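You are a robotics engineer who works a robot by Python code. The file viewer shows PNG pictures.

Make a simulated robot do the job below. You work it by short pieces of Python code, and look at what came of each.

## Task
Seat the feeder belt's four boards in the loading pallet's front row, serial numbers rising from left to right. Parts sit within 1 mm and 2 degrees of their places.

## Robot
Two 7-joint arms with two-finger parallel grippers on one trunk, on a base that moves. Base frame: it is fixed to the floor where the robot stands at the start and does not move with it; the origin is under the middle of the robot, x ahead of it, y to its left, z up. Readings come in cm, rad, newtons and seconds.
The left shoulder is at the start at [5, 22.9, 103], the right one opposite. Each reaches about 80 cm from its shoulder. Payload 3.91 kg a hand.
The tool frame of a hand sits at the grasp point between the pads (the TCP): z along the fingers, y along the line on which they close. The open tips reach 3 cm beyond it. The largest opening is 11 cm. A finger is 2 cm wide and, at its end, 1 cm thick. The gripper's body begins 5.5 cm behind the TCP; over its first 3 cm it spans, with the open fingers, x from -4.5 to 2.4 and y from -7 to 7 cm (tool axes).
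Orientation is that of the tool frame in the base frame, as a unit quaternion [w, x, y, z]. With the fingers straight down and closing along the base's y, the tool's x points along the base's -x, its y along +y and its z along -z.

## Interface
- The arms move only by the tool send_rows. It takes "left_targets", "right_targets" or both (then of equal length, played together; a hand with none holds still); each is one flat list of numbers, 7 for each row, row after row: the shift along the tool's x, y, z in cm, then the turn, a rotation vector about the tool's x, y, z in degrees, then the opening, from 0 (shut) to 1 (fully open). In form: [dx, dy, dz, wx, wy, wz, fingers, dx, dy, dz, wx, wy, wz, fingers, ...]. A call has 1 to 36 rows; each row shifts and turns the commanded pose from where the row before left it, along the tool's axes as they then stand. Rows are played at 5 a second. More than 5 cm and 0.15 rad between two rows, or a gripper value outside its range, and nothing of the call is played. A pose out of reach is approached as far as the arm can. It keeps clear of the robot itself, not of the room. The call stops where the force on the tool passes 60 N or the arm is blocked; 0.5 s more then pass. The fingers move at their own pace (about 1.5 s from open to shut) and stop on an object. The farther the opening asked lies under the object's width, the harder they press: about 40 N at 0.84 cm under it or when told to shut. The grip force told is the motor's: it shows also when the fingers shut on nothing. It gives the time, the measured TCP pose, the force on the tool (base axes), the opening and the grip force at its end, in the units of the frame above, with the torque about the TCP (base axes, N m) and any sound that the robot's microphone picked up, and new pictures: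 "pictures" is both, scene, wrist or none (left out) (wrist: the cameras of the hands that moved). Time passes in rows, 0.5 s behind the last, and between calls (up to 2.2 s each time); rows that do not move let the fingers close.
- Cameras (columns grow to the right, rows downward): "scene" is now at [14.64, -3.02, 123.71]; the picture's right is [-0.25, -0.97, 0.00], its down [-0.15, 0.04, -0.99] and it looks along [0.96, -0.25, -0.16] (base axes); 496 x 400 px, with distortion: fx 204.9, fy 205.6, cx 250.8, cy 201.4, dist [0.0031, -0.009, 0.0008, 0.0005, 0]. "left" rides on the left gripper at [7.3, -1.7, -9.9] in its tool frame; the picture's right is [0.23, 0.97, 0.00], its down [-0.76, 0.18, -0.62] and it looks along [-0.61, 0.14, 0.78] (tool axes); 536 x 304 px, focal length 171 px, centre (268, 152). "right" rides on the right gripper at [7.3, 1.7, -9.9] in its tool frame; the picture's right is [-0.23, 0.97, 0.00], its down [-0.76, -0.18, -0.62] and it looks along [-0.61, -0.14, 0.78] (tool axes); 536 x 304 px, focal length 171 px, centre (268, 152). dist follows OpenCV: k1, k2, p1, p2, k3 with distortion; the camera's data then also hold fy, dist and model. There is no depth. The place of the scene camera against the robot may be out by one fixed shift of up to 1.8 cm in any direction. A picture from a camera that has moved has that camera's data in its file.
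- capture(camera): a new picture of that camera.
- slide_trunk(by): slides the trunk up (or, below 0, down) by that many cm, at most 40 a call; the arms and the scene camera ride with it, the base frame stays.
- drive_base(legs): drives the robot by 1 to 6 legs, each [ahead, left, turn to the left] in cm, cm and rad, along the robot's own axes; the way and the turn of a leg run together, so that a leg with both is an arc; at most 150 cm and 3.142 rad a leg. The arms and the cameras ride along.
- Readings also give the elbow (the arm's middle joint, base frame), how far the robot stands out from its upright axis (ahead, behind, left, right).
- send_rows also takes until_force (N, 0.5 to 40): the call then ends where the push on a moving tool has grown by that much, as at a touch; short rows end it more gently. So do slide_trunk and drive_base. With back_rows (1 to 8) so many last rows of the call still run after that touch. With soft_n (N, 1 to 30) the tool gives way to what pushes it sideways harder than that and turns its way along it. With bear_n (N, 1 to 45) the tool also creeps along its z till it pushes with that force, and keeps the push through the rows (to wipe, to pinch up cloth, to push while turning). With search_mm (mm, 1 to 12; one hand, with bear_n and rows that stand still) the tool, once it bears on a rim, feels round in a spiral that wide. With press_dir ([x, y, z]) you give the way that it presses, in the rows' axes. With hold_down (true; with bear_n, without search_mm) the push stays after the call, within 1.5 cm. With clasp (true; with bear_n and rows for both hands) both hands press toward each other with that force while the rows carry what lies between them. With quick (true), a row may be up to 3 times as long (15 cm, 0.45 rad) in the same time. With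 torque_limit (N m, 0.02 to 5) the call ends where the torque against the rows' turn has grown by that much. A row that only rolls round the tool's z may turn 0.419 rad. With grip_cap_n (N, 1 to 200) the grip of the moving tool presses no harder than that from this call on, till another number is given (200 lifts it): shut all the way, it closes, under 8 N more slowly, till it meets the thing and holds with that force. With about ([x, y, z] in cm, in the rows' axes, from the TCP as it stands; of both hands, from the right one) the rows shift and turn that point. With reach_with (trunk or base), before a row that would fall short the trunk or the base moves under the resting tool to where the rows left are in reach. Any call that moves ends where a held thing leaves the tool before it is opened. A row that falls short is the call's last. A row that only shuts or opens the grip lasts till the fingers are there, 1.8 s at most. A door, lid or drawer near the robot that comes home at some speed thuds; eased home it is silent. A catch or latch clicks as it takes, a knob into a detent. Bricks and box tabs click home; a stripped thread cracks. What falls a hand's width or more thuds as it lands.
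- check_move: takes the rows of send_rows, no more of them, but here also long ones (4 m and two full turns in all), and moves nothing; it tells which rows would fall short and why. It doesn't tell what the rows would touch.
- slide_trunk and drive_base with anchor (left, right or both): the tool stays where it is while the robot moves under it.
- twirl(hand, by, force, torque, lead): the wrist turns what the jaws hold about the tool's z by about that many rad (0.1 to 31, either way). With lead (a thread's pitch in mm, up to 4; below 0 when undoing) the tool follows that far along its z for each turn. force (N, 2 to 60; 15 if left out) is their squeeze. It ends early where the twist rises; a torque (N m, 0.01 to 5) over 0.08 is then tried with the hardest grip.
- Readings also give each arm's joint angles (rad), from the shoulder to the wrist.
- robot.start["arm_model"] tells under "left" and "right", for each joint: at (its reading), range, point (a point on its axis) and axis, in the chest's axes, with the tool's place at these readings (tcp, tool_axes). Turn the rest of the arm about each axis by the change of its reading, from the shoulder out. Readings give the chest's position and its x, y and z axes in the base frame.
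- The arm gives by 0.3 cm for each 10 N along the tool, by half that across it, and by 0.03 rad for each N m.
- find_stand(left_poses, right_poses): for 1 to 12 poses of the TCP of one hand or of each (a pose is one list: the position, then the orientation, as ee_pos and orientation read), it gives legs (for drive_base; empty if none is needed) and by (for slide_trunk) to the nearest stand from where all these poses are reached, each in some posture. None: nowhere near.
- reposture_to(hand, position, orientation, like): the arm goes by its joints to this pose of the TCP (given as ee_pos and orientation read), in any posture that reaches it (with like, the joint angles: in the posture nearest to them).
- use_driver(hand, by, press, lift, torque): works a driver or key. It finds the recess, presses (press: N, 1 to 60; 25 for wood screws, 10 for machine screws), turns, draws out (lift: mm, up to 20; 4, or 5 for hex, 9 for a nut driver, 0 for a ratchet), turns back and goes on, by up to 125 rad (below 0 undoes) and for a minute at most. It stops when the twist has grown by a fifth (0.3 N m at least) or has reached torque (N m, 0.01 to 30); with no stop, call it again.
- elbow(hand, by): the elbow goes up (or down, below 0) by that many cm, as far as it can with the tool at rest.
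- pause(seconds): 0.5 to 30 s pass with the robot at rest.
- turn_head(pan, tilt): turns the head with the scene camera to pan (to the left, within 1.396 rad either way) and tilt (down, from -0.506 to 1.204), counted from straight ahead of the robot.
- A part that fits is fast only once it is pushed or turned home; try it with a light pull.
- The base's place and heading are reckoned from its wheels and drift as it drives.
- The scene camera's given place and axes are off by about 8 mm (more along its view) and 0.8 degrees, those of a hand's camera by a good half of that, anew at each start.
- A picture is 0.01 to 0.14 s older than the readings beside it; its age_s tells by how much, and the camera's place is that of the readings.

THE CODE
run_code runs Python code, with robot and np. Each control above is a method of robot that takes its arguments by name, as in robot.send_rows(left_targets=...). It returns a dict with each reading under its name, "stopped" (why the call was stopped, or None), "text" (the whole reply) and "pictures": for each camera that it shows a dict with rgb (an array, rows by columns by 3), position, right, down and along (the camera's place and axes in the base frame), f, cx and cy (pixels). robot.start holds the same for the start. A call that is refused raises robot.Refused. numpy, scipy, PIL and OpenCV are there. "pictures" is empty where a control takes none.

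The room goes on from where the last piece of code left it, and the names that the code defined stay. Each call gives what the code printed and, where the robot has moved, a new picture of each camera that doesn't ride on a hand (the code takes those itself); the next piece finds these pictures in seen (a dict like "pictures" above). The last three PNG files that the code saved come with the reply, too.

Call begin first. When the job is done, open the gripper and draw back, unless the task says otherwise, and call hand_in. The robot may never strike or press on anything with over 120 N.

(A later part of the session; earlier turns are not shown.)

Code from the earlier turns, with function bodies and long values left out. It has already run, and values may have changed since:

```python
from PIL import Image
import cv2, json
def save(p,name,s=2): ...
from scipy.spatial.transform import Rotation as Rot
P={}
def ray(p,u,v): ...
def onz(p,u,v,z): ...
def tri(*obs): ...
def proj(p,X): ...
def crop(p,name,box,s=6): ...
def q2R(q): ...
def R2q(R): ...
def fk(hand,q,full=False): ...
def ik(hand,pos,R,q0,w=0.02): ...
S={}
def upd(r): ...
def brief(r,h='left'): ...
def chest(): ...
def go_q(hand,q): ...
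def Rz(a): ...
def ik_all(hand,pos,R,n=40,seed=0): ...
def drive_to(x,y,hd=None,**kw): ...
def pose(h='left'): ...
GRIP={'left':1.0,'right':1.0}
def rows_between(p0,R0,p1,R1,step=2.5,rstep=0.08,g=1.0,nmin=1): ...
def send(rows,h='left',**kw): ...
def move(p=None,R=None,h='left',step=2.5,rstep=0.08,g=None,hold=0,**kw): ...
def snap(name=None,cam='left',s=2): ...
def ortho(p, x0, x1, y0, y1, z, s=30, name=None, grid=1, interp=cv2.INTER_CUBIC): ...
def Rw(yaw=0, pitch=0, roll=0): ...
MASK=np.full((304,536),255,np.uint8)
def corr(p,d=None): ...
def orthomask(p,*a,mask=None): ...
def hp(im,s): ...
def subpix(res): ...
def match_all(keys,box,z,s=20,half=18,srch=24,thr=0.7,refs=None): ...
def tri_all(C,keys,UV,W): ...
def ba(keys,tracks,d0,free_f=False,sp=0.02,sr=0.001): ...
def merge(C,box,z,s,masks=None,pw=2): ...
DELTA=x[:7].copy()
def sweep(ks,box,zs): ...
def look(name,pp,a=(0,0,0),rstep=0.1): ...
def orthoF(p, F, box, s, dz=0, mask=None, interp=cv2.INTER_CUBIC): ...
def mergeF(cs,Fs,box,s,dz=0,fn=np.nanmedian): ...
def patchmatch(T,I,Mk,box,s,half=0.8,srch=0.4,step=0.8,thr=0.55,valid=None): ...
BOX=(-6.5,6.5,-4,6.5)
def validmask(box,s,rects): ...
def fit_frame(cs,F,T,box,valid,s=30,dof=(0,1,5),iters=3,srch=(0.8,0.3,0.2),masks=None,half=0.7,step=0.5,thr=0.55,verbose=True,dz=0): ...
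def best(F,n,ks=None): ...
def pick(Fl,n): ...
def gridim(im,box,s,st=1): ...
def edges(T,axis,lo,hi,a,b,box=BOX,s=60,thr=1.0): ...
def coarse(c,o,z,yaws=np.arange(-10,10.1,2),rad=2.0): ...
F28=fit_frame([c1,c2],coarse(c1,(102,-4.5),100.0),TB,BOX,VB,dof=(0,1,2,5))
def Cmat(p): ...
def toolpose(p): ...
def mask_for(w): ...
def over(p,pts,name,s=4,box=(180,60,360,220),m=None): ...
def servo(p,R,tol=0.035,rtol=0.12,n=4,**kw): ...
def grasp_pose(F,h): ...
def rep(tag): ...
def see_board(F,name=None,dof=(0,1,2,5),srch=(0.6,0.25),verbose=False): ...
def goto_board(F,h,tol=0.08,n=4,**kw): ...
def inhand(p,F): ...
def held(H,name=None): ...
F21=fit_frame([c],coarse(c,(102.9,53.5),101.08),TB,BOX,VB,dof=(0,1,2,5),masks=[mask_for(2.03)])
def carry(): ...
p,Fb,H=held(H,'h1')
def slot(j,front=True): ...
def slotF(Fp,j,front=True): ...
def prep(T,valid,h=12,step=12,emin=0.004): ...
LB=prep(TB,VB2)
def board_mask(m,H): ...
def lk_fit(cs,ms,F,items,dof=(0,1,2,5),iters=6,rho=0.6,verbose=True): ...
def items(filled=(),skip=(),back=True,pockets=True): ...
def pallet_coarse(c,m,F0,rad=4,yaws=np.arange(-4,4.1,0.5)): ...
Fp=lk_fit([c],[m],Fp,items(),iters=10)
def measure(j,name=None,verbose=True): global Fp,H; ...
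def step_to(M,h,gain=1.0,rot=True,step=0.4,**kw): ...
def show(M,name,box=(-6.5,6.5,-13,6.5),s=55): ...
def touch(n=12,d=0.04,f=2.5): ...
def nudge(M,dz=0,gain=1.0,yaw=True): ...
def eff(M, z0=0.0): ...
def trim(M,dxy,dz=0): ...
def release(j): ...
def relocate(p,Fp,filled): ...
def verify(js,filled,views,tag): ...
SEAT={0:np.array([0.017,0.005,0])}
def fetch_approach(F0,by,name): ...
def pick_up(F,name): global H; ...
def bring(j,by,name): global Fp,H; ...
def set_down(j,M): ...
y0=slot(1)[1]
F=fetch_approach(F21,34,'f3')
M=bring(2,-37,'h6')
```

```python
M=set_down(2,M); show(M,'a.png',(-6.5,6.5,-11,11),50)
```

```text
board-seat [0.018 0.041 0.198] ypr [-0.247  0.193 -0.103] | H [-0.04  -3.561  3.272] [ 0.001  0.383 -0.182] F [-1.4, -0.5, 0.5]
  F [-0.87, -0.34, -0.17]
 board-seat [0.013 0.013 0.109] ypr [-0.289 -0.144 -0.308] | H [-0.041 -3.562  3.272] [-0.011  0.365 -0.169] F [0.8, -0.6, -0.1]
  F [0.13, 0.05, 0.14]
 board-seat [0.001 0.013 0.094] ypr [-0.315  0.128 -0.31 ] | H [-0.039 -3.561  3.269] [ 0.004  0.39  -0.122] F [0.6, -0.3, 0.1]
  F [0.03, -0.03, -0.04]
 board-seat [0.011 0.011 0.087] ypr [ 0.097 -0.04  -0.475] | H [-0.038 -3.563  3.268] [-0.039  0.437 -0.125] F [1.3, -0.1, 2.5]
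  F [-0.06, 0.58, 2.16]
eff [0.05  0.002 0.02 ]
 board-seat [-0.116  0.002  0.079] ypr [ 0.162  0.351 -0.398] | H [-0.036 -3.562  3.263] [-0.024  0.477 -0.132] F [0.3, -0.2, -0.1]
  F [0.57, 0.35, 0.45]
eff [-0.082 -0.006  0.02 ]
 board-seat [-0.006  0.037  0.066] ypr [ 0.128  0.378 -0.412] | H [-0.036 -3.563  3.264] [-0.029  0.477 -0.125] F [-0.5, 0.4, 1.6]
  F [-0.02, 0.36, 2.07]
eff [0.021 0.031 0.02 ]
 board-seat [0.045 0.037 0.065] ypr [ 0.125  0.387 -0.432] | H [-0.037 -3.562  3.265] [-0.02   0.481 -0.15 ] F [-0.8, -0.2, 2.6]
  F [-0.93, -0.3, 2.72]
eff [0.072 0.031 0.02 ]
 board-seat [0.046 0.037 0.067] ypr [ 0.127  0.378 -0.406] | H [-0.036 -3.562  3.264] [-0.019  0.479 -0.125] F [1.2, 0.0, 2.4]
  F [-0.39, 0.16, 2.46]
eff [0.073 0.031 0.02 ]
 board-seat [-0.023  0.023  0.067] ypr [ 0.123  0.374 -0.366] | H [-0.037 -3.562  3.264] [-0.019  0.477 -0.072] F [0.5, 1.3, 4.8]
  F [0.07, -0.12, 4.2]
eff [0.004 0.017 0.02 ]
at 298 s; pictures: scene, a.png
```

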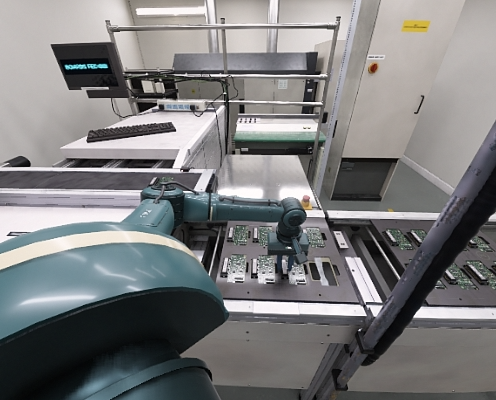

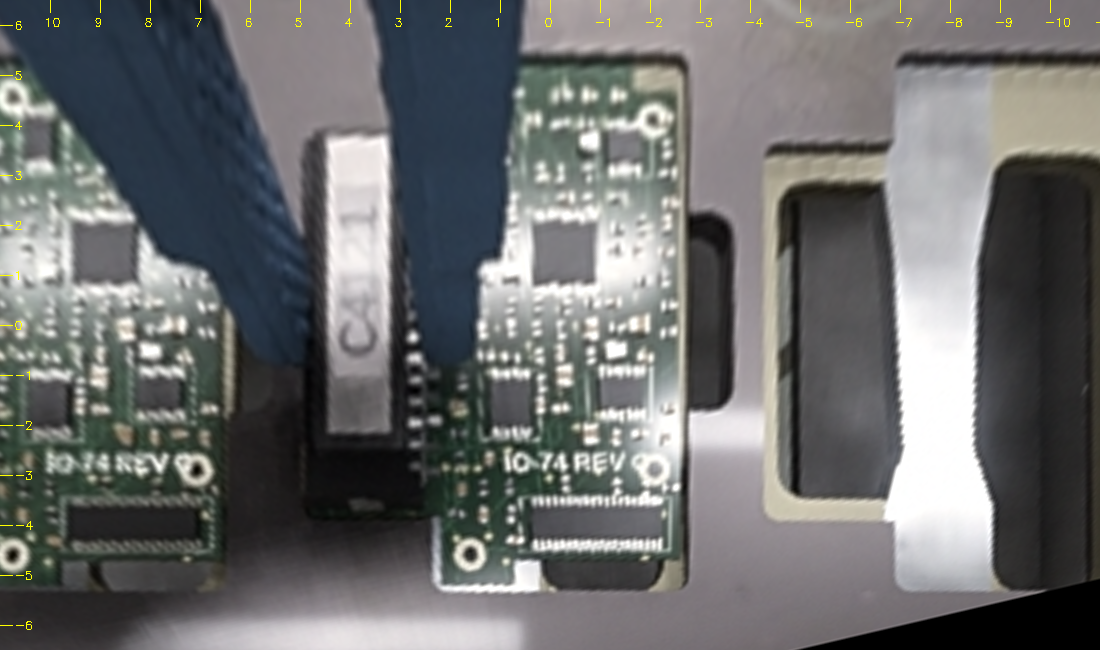

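```python
Mr=release(2)
y0=slot(2)[1]
res=verify([0,1,2],[0,1,2],[([-14.8,y0-2,10],(0,0,0)),([-12,y0-2,10],(-45,0,0)),([-13,y0+5,10],(-20,0,0))],'v2')
```

```text
w 3.63 [0.06, 0.15, 0.14]
 board-seat [-0.023  0.03   0.059] ypr [ 0.079 -0.302 -0.603] | H [-0.057 -3.569  3.276] [-0.074 -0.206 -0.327] F [-0.7, -0.2, 0.0]
t 302.1 stop None | pos [75.2, -47.13, 92.06] q [0.001, 0.01, 1.0, -0.002] F [-0.5, 0.2, 0.3] T [0.0, 0.01, -0.02] w 3.63 g 0.0 
   J [0.922, 1.129, -1.105, 1.745, 1.288, -1.484, 1.426] elb [69.29, -18.03, 113.83] base [19.89, -36.32, -0.886] chest [19.72, -36.29, 122.47] out [49.5, 29.5, 56.9, 36.2]
  lk 5 [18, 0, 76, 19, 317] res 0.005 [ 90.17  -46.402  85.02 ] [-1.291  0.362 -0.076]
    slot 0 err [-0.02  -0.072] yaw -0.03 | free [-0.032 -0.114  0.034] [-0.001  0.012  0.039]
    slot 1 err [-0.03  -0.034] yaw 0.39 | free [-0.026 -0.03  -0.008] [ 0.372 -0.196  0.382]
    slot 2 err [-0.015 -0.009] yaw 0.46 | free [ 0.006  0.003 -0.059] [ 0.358 -0.713  0.142]
  lk 2 [137, 195, 1, 83, 246] res 0.003 [ 90.028 -46.613  84.92 ] [-1.208  0.035  0.044]
    slot 0 not seen
    slot 1 err [-0.013  0.022] yaw 0.01 | free [-0.062 -0.041  0.212] [ 0.189  1.37  -0.405]
    slot 2 err [-0.009  0.021] yaw 0.22 | free [-0.011  0.027  0.036] [ 0.141  0.527 -0.308]
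  lk 3 [123, 0, 21, 31, 341] res 0.004 [ 90.152 -46.589  84.914] [-1.519  0.051 -0.005]
    slot 0 err [-0.    -0.005] yaw -0.13 | free [-0.013 -0.033  0.043] [-0.097  0.008  0.278]
    slot 1 err [-0.016  0.001] yaw 0.20 | free [-0.032 -0.007  0.057] [ 0.2    0.417 -0.756]
    slot 2 err [-0.008 -0.007] yaw 0.04 | free [-0.01  -0.004  0.016] [ 0.106 -0.463 -0.171]
at 307 s; pictures: scene, r2.png
```

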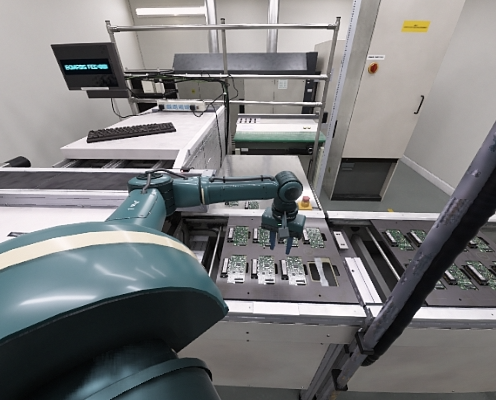

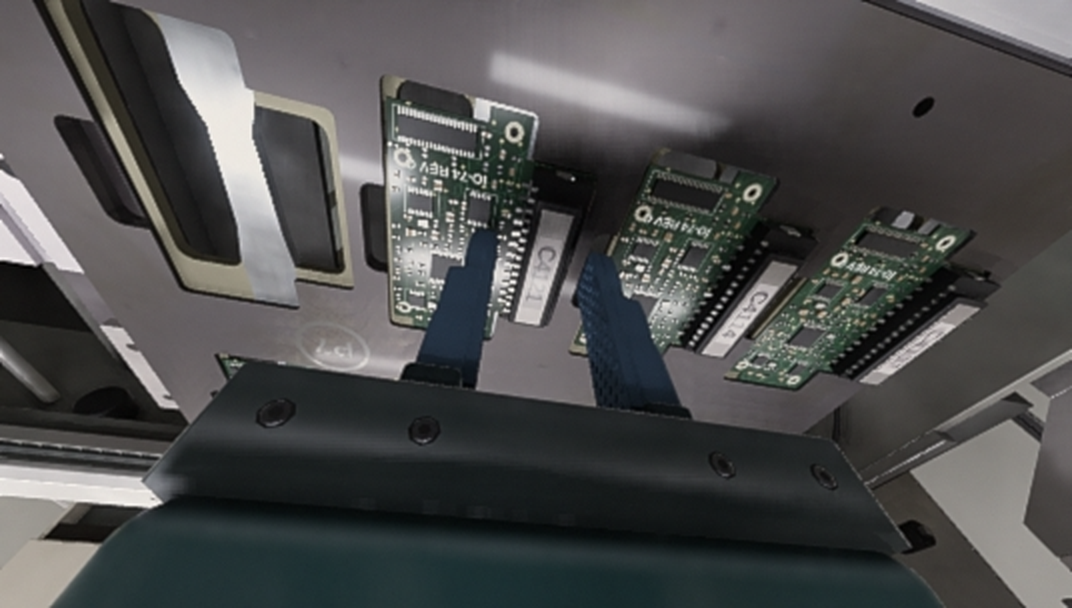

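```python
FILLED=[0,1,2]; SEAT[2]=np.array([-0.009,0.018,0]); SEAT[1]=np.array([-0.012,0.012,0]); SEAT[0]=np.array([0.01,0.0,0])
TO=orthoF(corr(M[0]),M[2],BOX,30)[0]
LO=prep(TO,validmask(BOX,30,[(-2.1,2.6,-4.1,-3.3)]),step=5,emin=0.007); print(len(LO))
F=fetch_approach(F28,-20,'f5')
```

```text
58
t 315.1 stop None | pos [82.66, -12.09, 113.18] q [-0.002, 0.0, 1.0, 0.001] F [0.5, 0.3, 0.2] T [0.02, 0.03, -0.01] w 3.83 g 0.0 
   J [1.269, 1.772, -0.997, 1.988, 1.744, -1.803, 1.134] elb [68.95, 13.01, 125.18] base [26.49, -19.9, -0.879] chest [26.68, -20.04, 122.62] out [35.5, 29.5, 59.4, 36.2]
t 318.9 stop None | pos [101.3, -0.4, 107.82] q [0.001, 0.0, 1.0, 0.0] F [0.0, 0.0, -0.6] T [0.01, 0.04, -0.02] w 3.83 g 0.1 
   J [1.122, 1.559, -0.958, 1.061, 1.484, -1.712, 0.374] elb [73.16, 8.85, 122.43] base [26.5, -19.87, -0.879] chest [26.67, -20.03, 122.62] out [38.2, 29.5, 75.5, 36.2]
  coarse 0.74
  n [70] med 0.03 o [100.837  -4.018 101.032] ypr [4.686 0.    0.   ]
at 319 s; pictures: scene, f5.png, a.png
```

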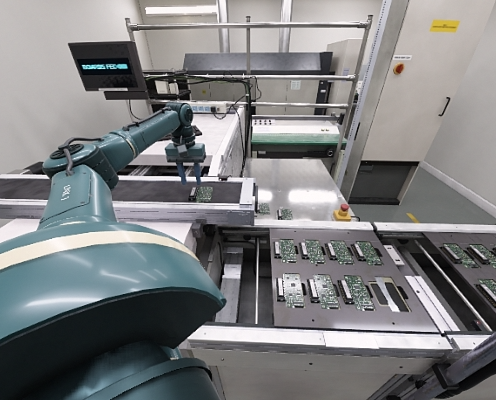

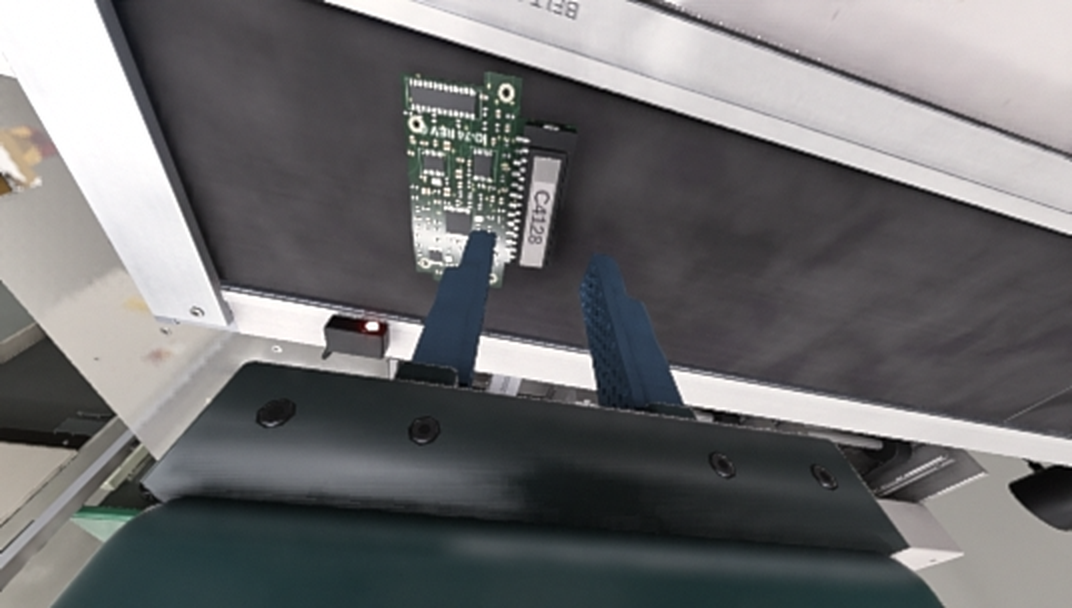

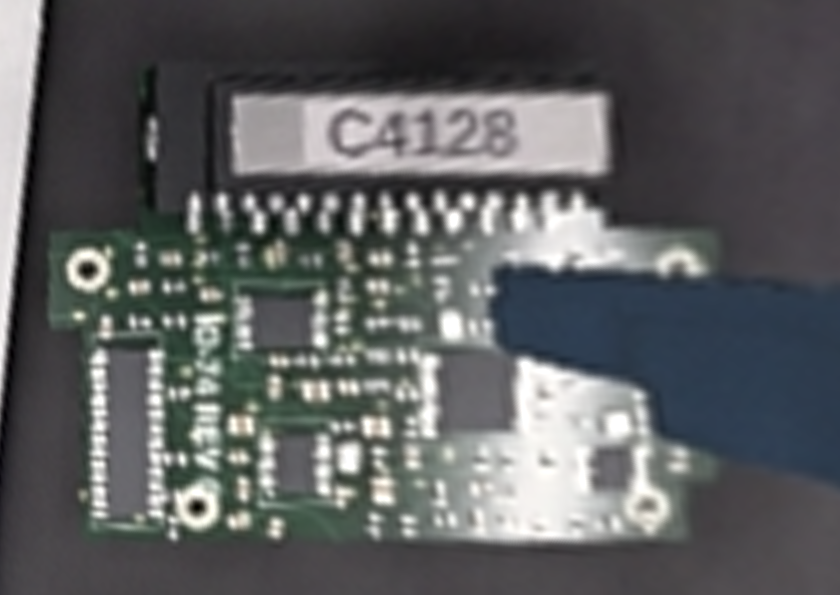

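```python
pick_up(F,'f6')
assert 1.9<S['left_width']<2.2 and abs(H[0][1]+3.563)<0.1
M=bring(3,-38,'h7')
```

```text
err [-0.728 -0.227 -1.904] [-0.07   0.057  4.671]
  err [-0.134 -0.088 -0.012] [-0.093  0.038 -0.124]
  err [ 0.071  0.036 -0.022] [-0.081  0.1    0.077]
  err [ 0.07   0.036 -1.671] [-0.081  0.1    0.077]
  err [ 0.059 -0.003  0.03 ] [-0.029 -0.024  0.054]
before [-0.064 -3.574  3.219] [0.1, -0.1, -0.2]
t 325.0 stop None | pos [100.61, -0.57, 104.36] q [0.0, -0.041, 0.999, 0.001] F [-0.2, 0.1, 0.3] T [-0.02, 0.01, -0.01] w 2.03 g 12.2 
   J [1.035, 1.602, -1.037, 1.129, 1.585, -1.576, 0.49] elb [72.49, 9.53, 123.19] base [26.5, -19.87, -0.879] chest [26.68, -20.03, 122.62] out [38.0, 29.5, 74.5, 36.2]
  in hand [-0.069 -3.565  3.221] [ 0.138  0.104 -0.072] world ypr [ 4.726  0.123 -0.048] w 2.03
t 326.6 stop None | pos [100.59, -0.47, 106.35] q [-0.001, -0.041, 0.999, 0.002] F [0.3, 0.3, -1.3] T [-0.03, -0.01, -0.02] w 2.03 g 12.0 
   J [1.066, 1.597, -0.991, 1.122, 1.546, -1.644, 0.487] elb [72.03, 9.66, 123.37] base [26.5, -19.87, -0.879] chest [26.68, -20.03, 122.62] out [37.9, 29.5, 74.5, 36.2]
  in hand [-0.069 -3.565  3.221] [ 0.134  0.07  -0.033] world ypr [ 4.772 -0.005  0.179] w 2.03
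t 334.7 stop None | pos [76.31, -29.89, 113.0] q [-0.001, 0.003, 1.0, 0.003] F [-0.6, -0.2, -0.6] T [0.01, 0.0, 0.02] w 2.03 g 11.8 
   J [1.218, 1.791, -0.962, 1.997, 1.751, -1.787, 1.122] elb [62.18, -4.1, 125.06] base [20.12, -37.77, -0.877] chest [20.28, -38.07, 122.53] out [35.2, 29.5, 59.3, 36.2]
t 340.8 stop None | pos [74.94, -56.19, 94.06] q [0.0, 0.0, 1.0, -0.001] F [-0.1, 0.5, 0.1] T [0.02, 0.0, -0.01] w 2.03 g 11.8 
   J [1.058, 0.915, -1.141, 1.6, 1.267, -1.588, 1.496] elb [70.59, -26.36, 113.06] base [20.12, -37.77, -0.877] chest [20.4, -37.93, 122.45] out [54.6, 29.5, 53.4, 36.3]
  in hand [-0.078 -3.565  3.23 ] [ 0.138 -0.125 -0.209] world ypr [ 0.189 -0.119 -0.204] w 2.03
  coarse 0.08 [ 90.069 -46.537  84.95 ] 0.0
  lk 6 [14, 9, 16, 9, 16, 112, 158, 108] res 0.003 [ 90.02  -46.632  84.977] [-1.294  0.     0.   ]
 board-seat [0.061 0.419 5.975] ypr [ 1.457  0.354 -0.277] | H [-0.06  -3.564  3.204] [ 0.112  0.348 -0.281] F [-0.1, 0.5, 0.1]
  lk 9 [0, 0, 0, 0, 0, 99, 137, 112] res 0.003 [ 90.115 -46.744  85.133] [-1.299  0.     0.   ]
 board-seat [0.08  0.066 2.414] ypr [ 0.342  0.447 -0.671] | H [-0.057 -3.562  3.198] [ 0.12   0.427 -0.368] F [-0.6, -0.6, -0.4]
  lk 9 [0, 0, 0, 0, 0, 74, 138, 96] res 0.003 [ 90.093 -46.698  84.943] [-1.329  0.     0.   ]
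 board-seat [-0.01  -0.119  0.866] ypr [-0.007  0.545 -0.332] | H [-0.056 -3.562  3.196] [ 0.118  0.476 -0.461] F [0.6, 0.7, -0.1]
at 344 s; pictures: scene, f6.png, h7.png, a.png
```

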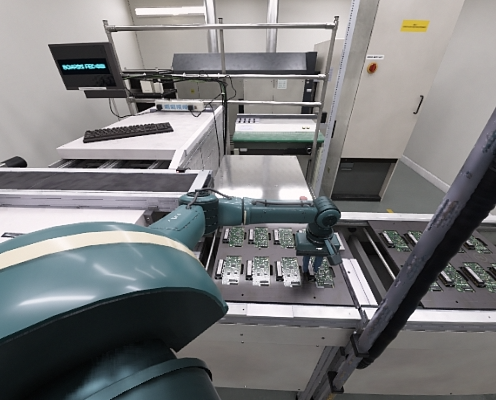

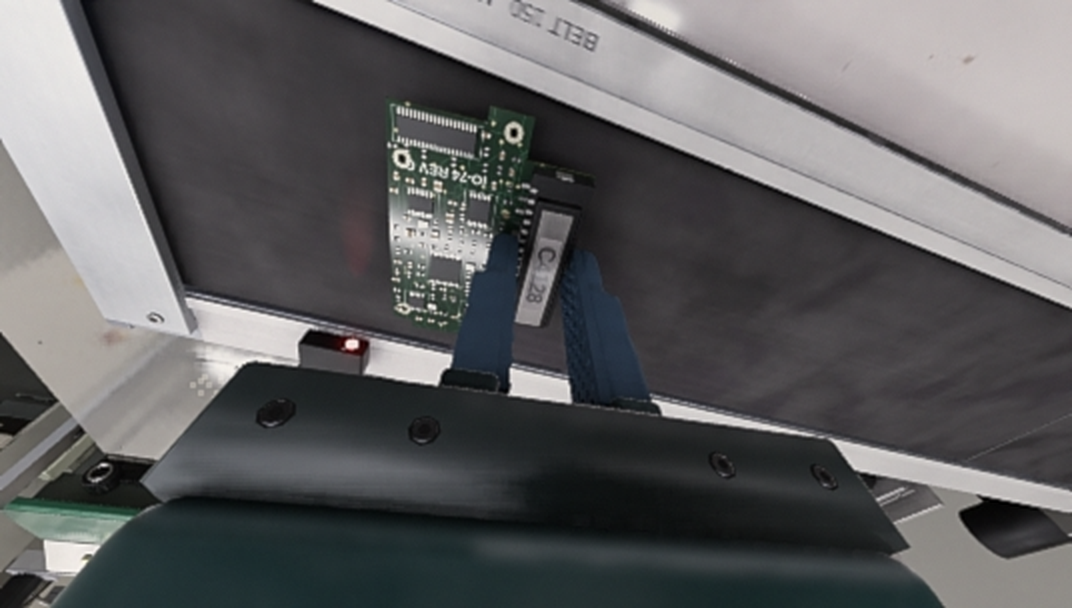

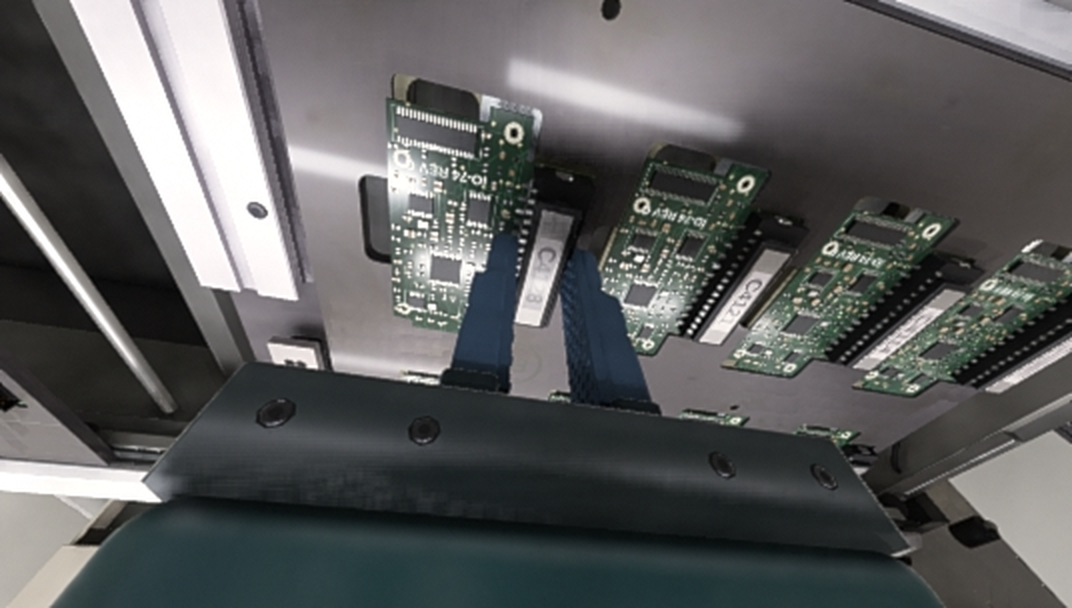

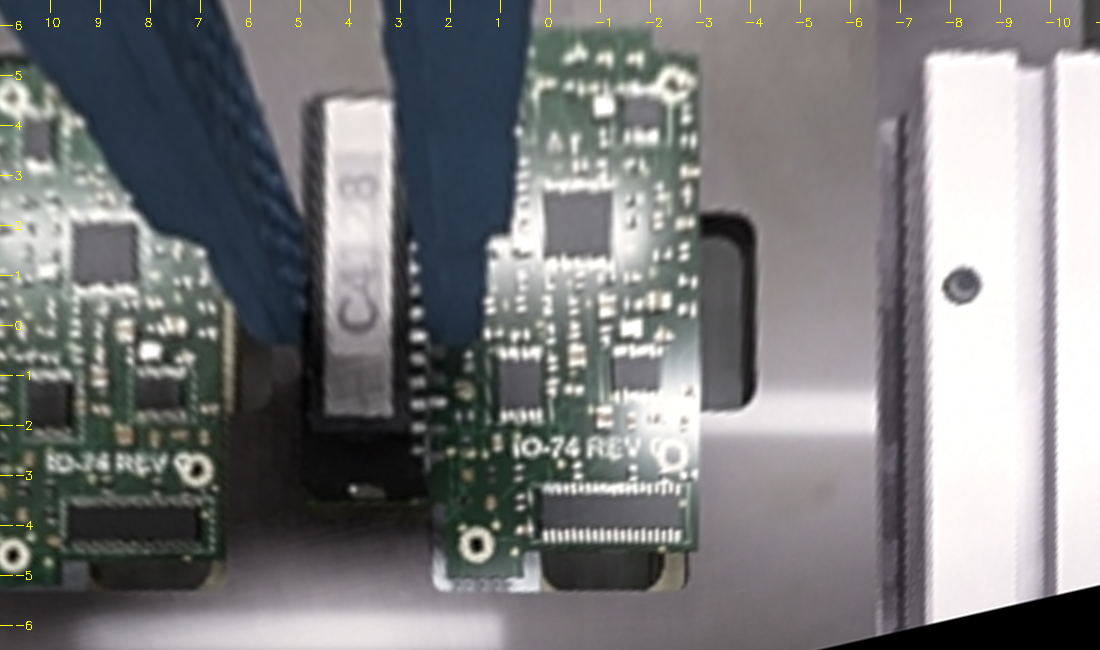

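```python
for i in range(3):
    nudge(M,gain=0.8,dz=0.55-M[3][2] if i==0 else 0); M=measure(3)
    if np.abs(M[3][:2]).max()<0.05: break
M=set_down(3,M); show(M,'a.png',(-6.5,6.5,-11,11),50)
T3=orthoF(corr(M[0]),M[2],BOX,60)[0]; T2=cv2.resize(TO,None,fx=2,fy=2,interpolation=cv2.INTER_CUBIC)
for nm,args in [('far',('x',-2.4,-1.9,4.6,5.8)),('near',('x',-2.6,-2.35,-5.7,-4.4)),('near3',('x',0.9,1.9,-5.7,-4.9)),('right',('y',4.7,5.1,-3.1,-2.4)),('right2',('y',-4.2,-2.2,-3.1,-2.3)),('left2',('y',-5,-4,1.9,2.7))]:
    print(nm,'\n   slot2',edges(T2,*args,thr=2),'\n   slot3',edges(T3,*args,thr=2))
```

```text
lk 9 [0, 0, 0, 0, 0, 66, 134, 95] res 0.004 [ 90.119 -46.758  85.086] [-1.389  0.     0.   ]
 board-seat [0.091 0.01  0.464] ypr [-0.015  0.472 -0.222] | H [-0.059 -3.563  3.201] [ 0.115  0.424 -0.534] F [0.0, 0.0, -0.7]
  lk 8 [0, 0, 0, 0, 0, 69, 134, 99] res 0.003 [ 90.125 -46.631  85.075] [-1.466  0.     0.   ]
 board-seat [0.    0.083 0.46 ] ypr [ 0.001  0.517 -0.103] | H [-0.058 -3.562  3.199] [ 0.121  0.435 -0.508] F [0.4, -0.1, 0.3]
  lk 9 [0, 0, 0, 0, 0, 62, 140, 97] res 0.003 [ 90.004 -46.762  84.95 ] [-1.319  0.     0.   ]
 board-seat [-0.016 -0.069  0.495] ypr [-0.032  0.028 -0.496] | H [-0.059 -3.563  3.201] [ 0.109  0.388 -0.437] F [-0.9, -0.3, -0.1]
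 board-seat [-0.004 -0.055  0.231] ypr [-0.026  0.039 -0.395] | H [-0.056 -3.562  3.196] [ 0.108  0.446 -0.404] F [0.0, 0.3, 0.3]
  F [0.08, -0.08, -0.5]
 board-seat [-0.079 -0.065  0.235] ypr [-0.109  0.489 -0.431] | H [-0.053 -3.561  3.19 ] [ 0.104  0.527 -0.45 ] F [0.3, 0.4, -0.5]
  F [0.14, -0.29, -0.45]
 board-seat [-0.077  0.043  0.107] ypr [-0.115  0.487 -0.357] | H [-0.05  -3.56   3.185] [ 0.104  0.554 -0.43 ] F [0.4, 0.1, -0.4]
  F [-0.24, 0.16, -0.24]
 board-seat [0.012 0.013 0.072] ypr [-0.169  0.57  -0.423] | H [-0.052 -3.561  3.188] [ 0.098  0.546 -0.462] F [0.5, -0.3, -0.8]
  F [0.18, -0.08, -0.23]
 board-seat [0.008 0.012 0.068] ypr [-0.174  0.579 -0.433] | H [-0.051 -3.561  3.187] [ 0.101  0.552 -0.445] F [0.4, 0.4, 3.2]
  F [0.19, 0.52, 2.16]
eff [0.036 0.005 0.02 ]
 board-seat [0.005 0.01  0.072] ypr [-0.172  0.595 -0.411] | H [-0.05  -3.56   3.184] [ 0.103  0.568 -0.423] F [0.2, 1.3, 2.6]
  F [0.03, 0.02, 2.23]
eff [0.036 0.004 0.02 ]
 board-seat [0.006 0.007 0.072] ypr [-0.169  0.574 -0.463] | H [-0.052 -3.561  3.188] [ 0.102  0.548 -0.464] F [0.5, -0.3, 5.1]
  F [0.24, 0.03, 3.16]
eff [ 0.036 -0.     0.02 ]
 board-seat [0.007 0.005 0.073] ypr [-0.167  0.576 -0.457] | H [-0.052 -3.561  3.188] [ 0.098  0.553 -0.453] F [0.1, 1.2, 5.5]
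  F [0.43, 0.76, 4.39]
eff [ 0.038 -0.002  0.02 ]
 board-seat [-0.018  0.003  0.062] ypr [-0.154  0.565 -0.468] | H [-0.052 -3.561  3.189] [ 0.098  0.557 -0.457] F [2.1, 0.3, 4.1]
  F [0.9, 0.29, 4.5]
eff [ 0.006 -0.002  0.02 ]
far 
   slot2 5.434(-11) 5.175(+12) 4.672(-9) 
   slot3 5.399(-11) 5.145(+11) 4.645(-7)
near 
   slot2 -4.540(-5) -4.715(+12) 
   slot3 -4.569(-4) -4.723(+11)
near3 
   slot2 -5.019(+2) -5.202(+23) -5.340(-22) -5.459(+2) 
   slot3 -5.194(+22) -5.332(-18)
right 
   slot2 -2.654(-12) -2.782(+9) 
   slot3 -2.660(-10) -2.790(+13)
right2 
   slot2 -2.442(-3) -2.632(-17) -2.777(+20) 
   slot3 -2.395(-3) -2.614(-19) -2.769(+20)
left2 
   slot2 2.344(+16) 2.180(-16) 1.910(+13) 
   slot3 2.346(+2) 2.173(-5)
at 359 s; pictures: scene, a.png
```

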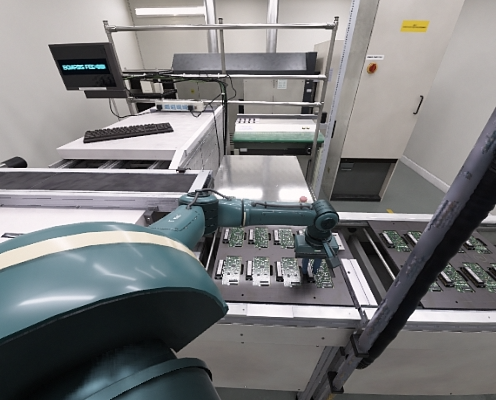

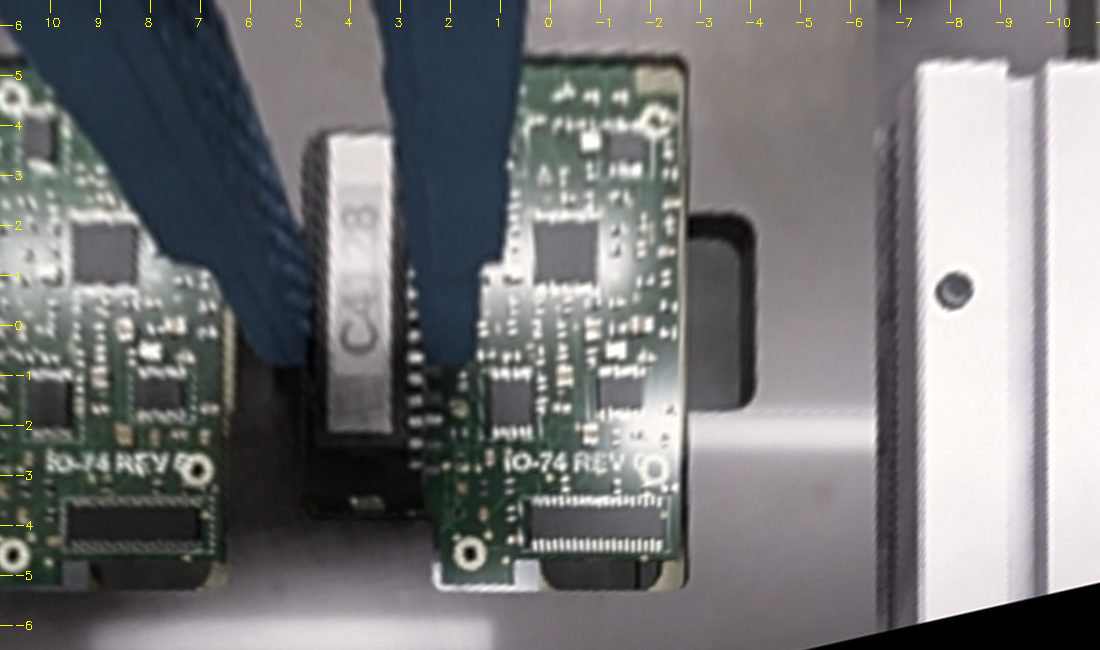

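```python
Mr=release(3)
GRIP['left']=1.0
r=move(pose()[0]+[0,0,3],step=1,hold=4)
views=[([-13,-9,9],(0,0,0)),([-11,-8,9],(-45,0,0)),([-13,0,9],(0,0,0)),([-11,0,9],(-45,0,0)),([-11,0,9],(45,0,0)),([-13,9,9],(0,0,0)),([-11,11,9],(40,0,0)),([-11,12,9],(-35,0,0)),([-6,6,11],(0,18,0)),([-6,-6,11],(0,18,0)),([-12,0,16],(0,0,0))]
for i,(pp,a) in enumerate(views):
    r=move(Fp[0]+Fp[1]@np.array(pp),Fp[1]@Rw(*a),rstep=0.1,hold=2); assert not r['stopped']; P['z%d'%i]=snap()
zk=['z%d'%i for i in range(len(views))]
tr=match_all(zk,(62,101,-68,-22),84.95,srch=10,refs=zk)
x,X,CZ,e=ba(zk,tr,DELTA,sp=0.07,sr=0.002)
cs=[CZ[k] for k in zk]; ms=[MASK]*len(cs)
Fq=lk_fit(cs,ms,Fp,items(pockets=False),iters=12); Fq=lk_fit(cs,ms,Fq,items(pockets=False),iters=8,dof=(0,1,2,3,5))
for front in (False,True):
    for j in range(4):
        Fs=slotF(Fq,j,front); Fb=lk_fit(cs,ms,Fs,[(np.zeros(3),LB,0)],dof=range(6),iters=10,verbose=False)
        print('front' if front else 'back',j,Fs[1].T@(Fb[0]-Fs[0]),Rot.from_matrix(Fs[1].T@Fb[1]).as_euler('ZYX',degrees=True))
Image.fromarray(mergeF(cs,[Fq]*len(cs),(-22,7,-19.5,20.5),32)).save('a.png')
lab=[np.rot90(orthoF(cs[k],slotF(Fq,j),(-3.5,3.5,2.5,4.8),50,1.25)[0],-1) for j,k in zip(range(4),(7,5,2,0))]
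Image.fromarray(np.hstack(lab)).save('b.png')
```

```text
w 3.64 [-0.14, 0.04, -0.02]
 board-seat [-0.034  0.015  0.053] ypr [-0.225  0.157 -0.377] | H [-0.052 -3.558  3.193] [ 0.046  0.144 -0.395] F [0.3, 0.1, -0.1]
t 362.9 stop None | pos [74.94, -56.7, 92.11] q [0.0, 0.015, 1.0, 0.0] F [-0.5, 0.2, 0.7] T [0.01, 0.0, 0.01] w 3.64 g 0.0 
   J [1.033, 0.888, -1.157, 1.564, 1.243, -1.55, 1.461] elb [70.74, -26.65, 112.66] base [20.12, -37.77, -0.877] chest [20.27, -38.02, 122.61] out [54.9, 29.5, 52.8, 36.2]
tracks 402 median err 0.09230960502617827 delta [-0.202 -0.358  0.468] [0.149 0.211 0.297] -4.9613149374822e-08
  lk 6 [0, 33, 116, 89, 125, 195, 51, 135, 28, 105, 107, 0, 185, 11, 152, 14, 29, 149, 47, 174, 101, 98, 0, 75, 166, 94, 168, 0, 180, 120, 7, 0, 161, 158, 1, 108, 14, 91, 150, 62, 68, 96, 120, 0] res 0.003 [ 90.068 -46.681  84.851] [-1.419  0.     0.   ]
  lk 2 [0, 34, 116, 89, 125, 195, 51, 136, 29, 105, 108, 0, 186, 11, 153, 14, 28, 149, 47, 174, 101, 98, 0, 75, 166, 94, 168, 0, 182, 121, 7, 0, 158, 158, 1, 107, 14, 91, 151, 62, 68, 97, 118, 0] res 0.003 [ 90.068 -46.68   84.852] [-1.444 -0.    -0.037]
back 0 [ 0.011  0.025 -0.015] [-0.058  0.005 -0.087]
back 1 [ 0.013  0.009 -0.023] [-0.002 -0.113 -0.155]
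back 2 [ 0.021 -0.01  -0.029] [ 0.094 -0.115 -0.114]
back 3 [ 0.032 -0.039 -0.047] [ 0.091 -0.311 -0.017]
front 0 [-0.016  0.023 -0.011] [-0.22  -0.084  0.261]
front 1 [-0.034  0.021 -0.018] [ 0.131 -0.169  0.257]
front 2 [-0.034  0.008 -0.019] [ 0.263 -0.113 -0.24 ]
front 3 [-0.037 -0.042 -0.025] [-0.147 -0.026 -0.352]
at 388 s; pictures: scene, r3.png, a.png, b.png
```

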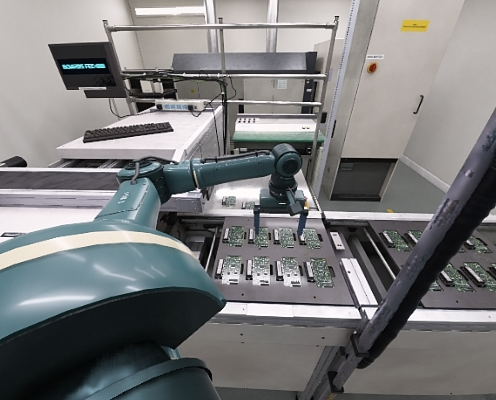

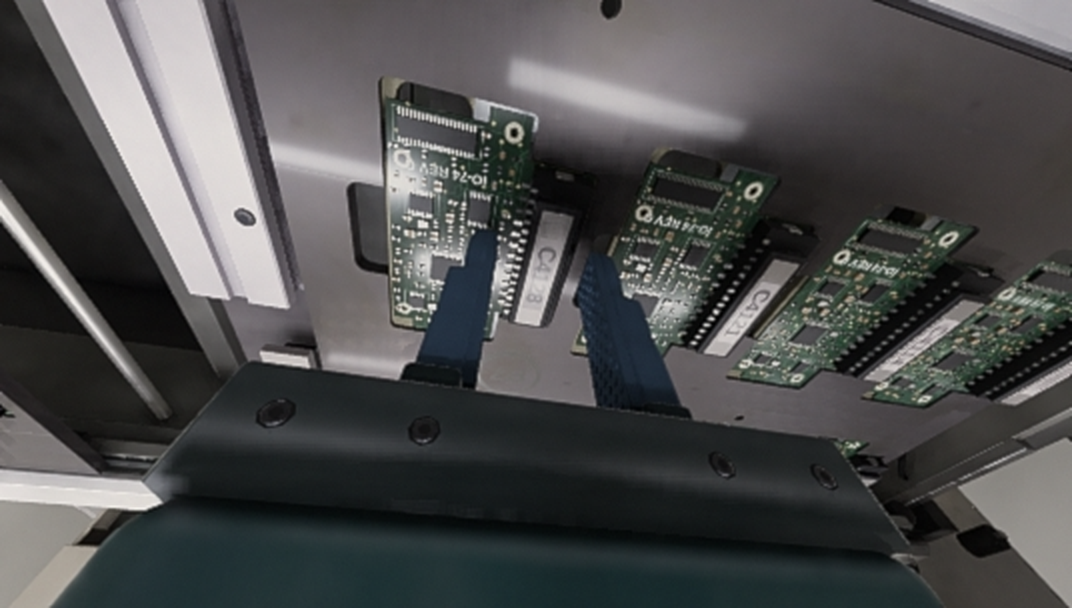

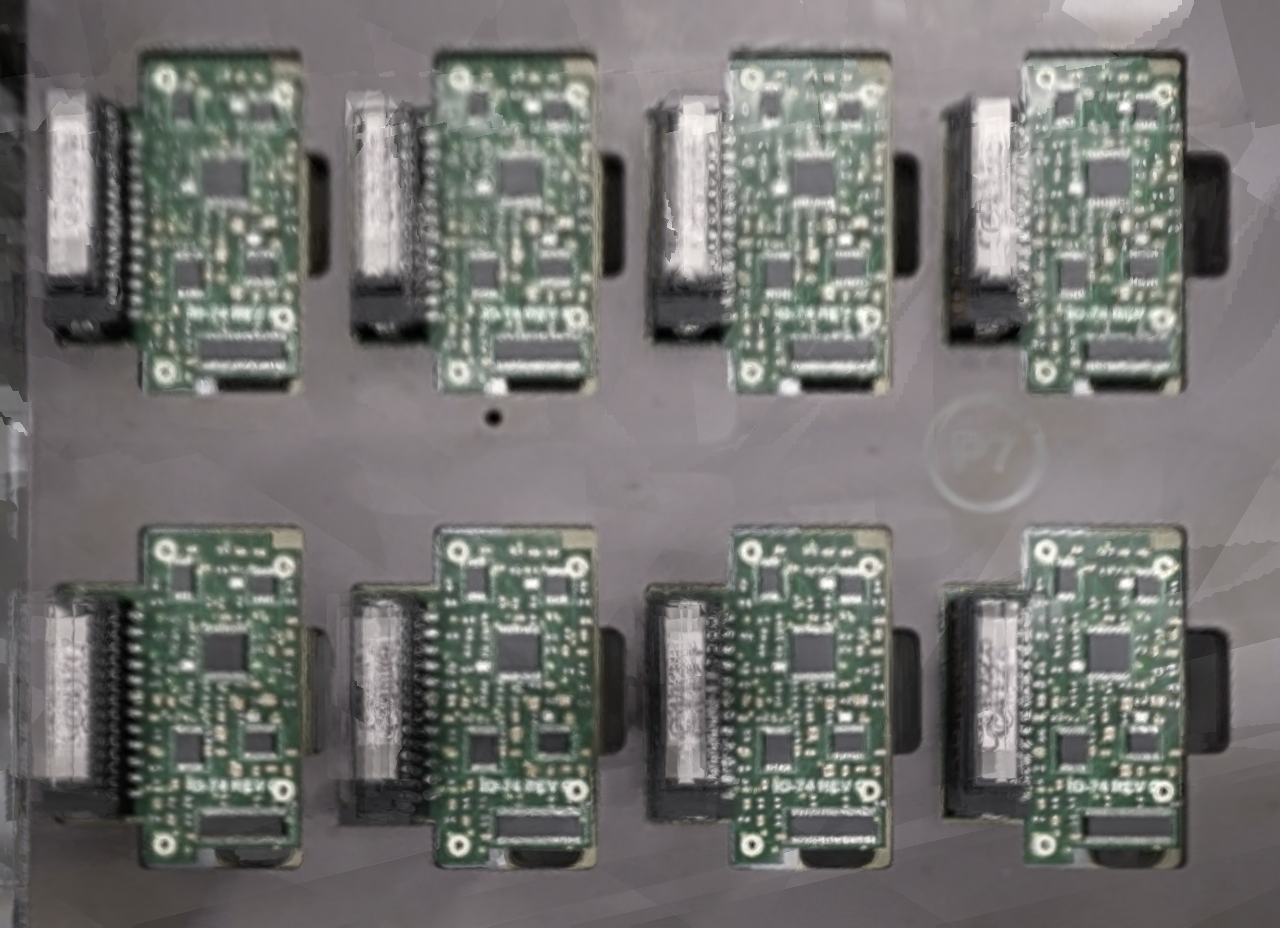

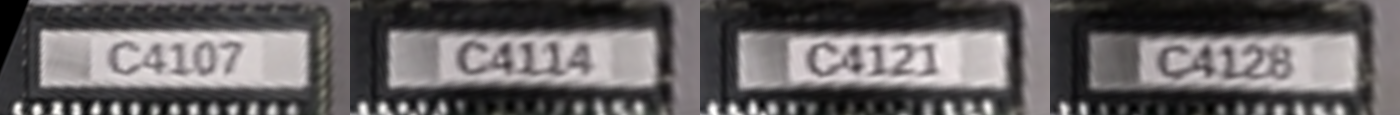

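```python
r=carry(); r=drive_to(5,-15); brief(r)
r=upd(robot.slide_trunk(by=4))
r=upd(robot.turn_head(pan=0.75,tilt=0.55)); save(r['pictures']['scene'],'a.png'); brief(r)
snap('last')
```

```text
t 394.3 stop None | pos [60.87, -6.58, 112.77] q [0.001, -0.001, 1.0, -0.001] F [1.3, 0.9, 0.1] T [0.0, 0.04, 0.02] w 10.95 g 0.1 
   J [1.206, 1.799, -0.949, 2.002, 1.758, -1.775, 1.129] elb [46.5, 19.02, 125.56] base [5.43, -14.74, -0.882] chest [5.17, -14.78, 122.29] out [35.3, 29.5, 59.3, 36.3]
t 396.5 stop None | pos [60.82, -6.46, 116.76] q [0.001, -0.001, 1.0, -0.001] F [0.1, -0.7, 0.6] T [-0.01, -0.01, -0.01] w 10.95 g 0.2 
   J [1.204, 1.799, -0.948, 2.002, 1.759, -1.775, 1.129] elb [46.44, 19.09, 129.29] base [5.4, -14.7, -0.882] chest [5.09, -14.61, 126.31] out [35.3, 29.5, 59.3, 36.3]
at 397 s; pictures: scene, a.png, last.png
```

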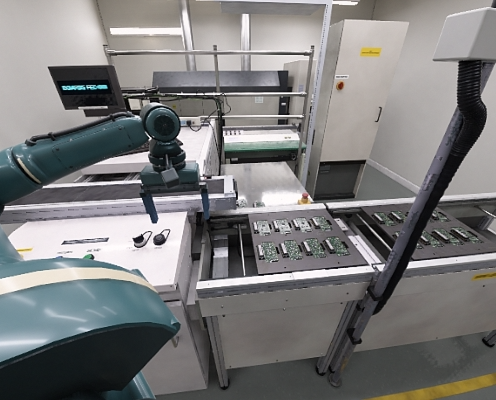

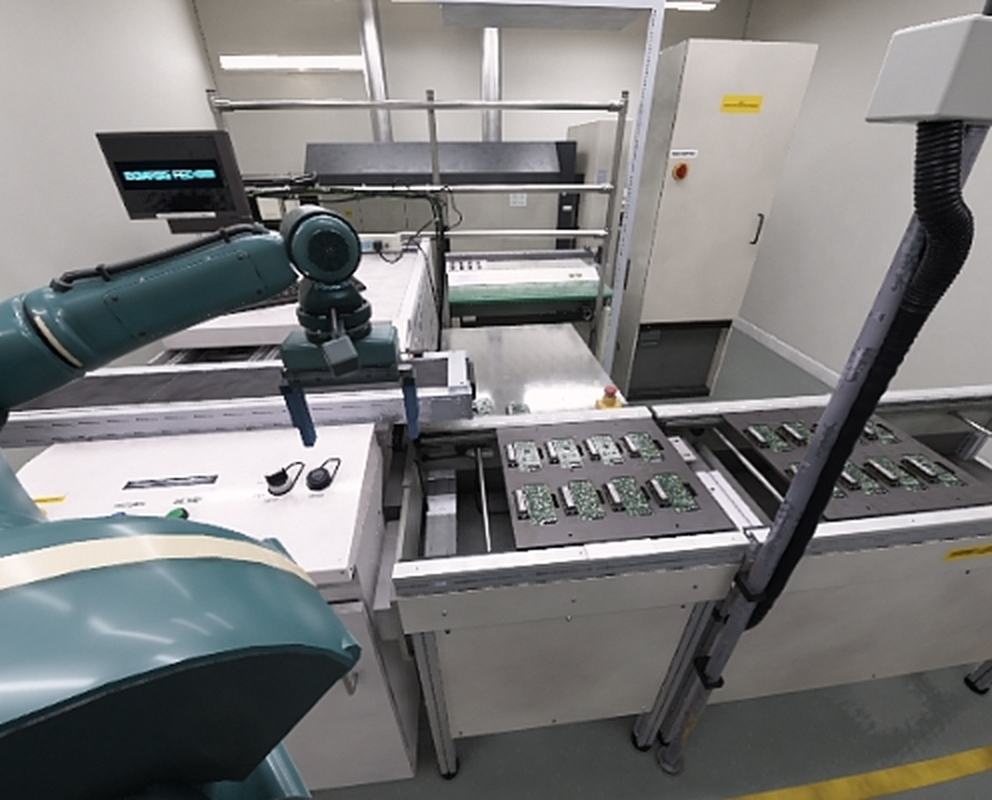

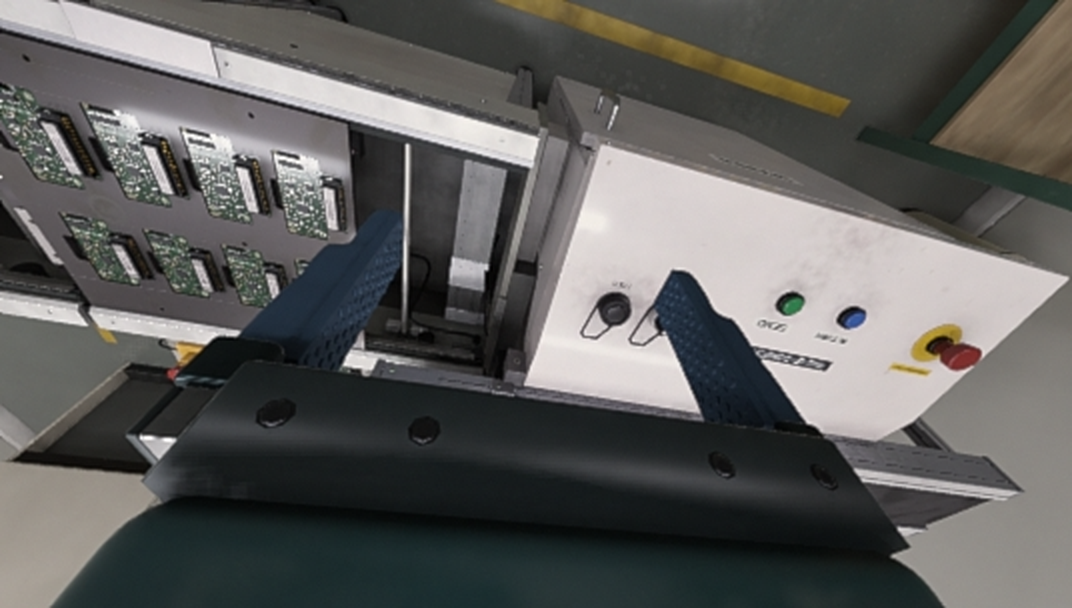

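Request:
hand_in()

```text
Handed in.
```

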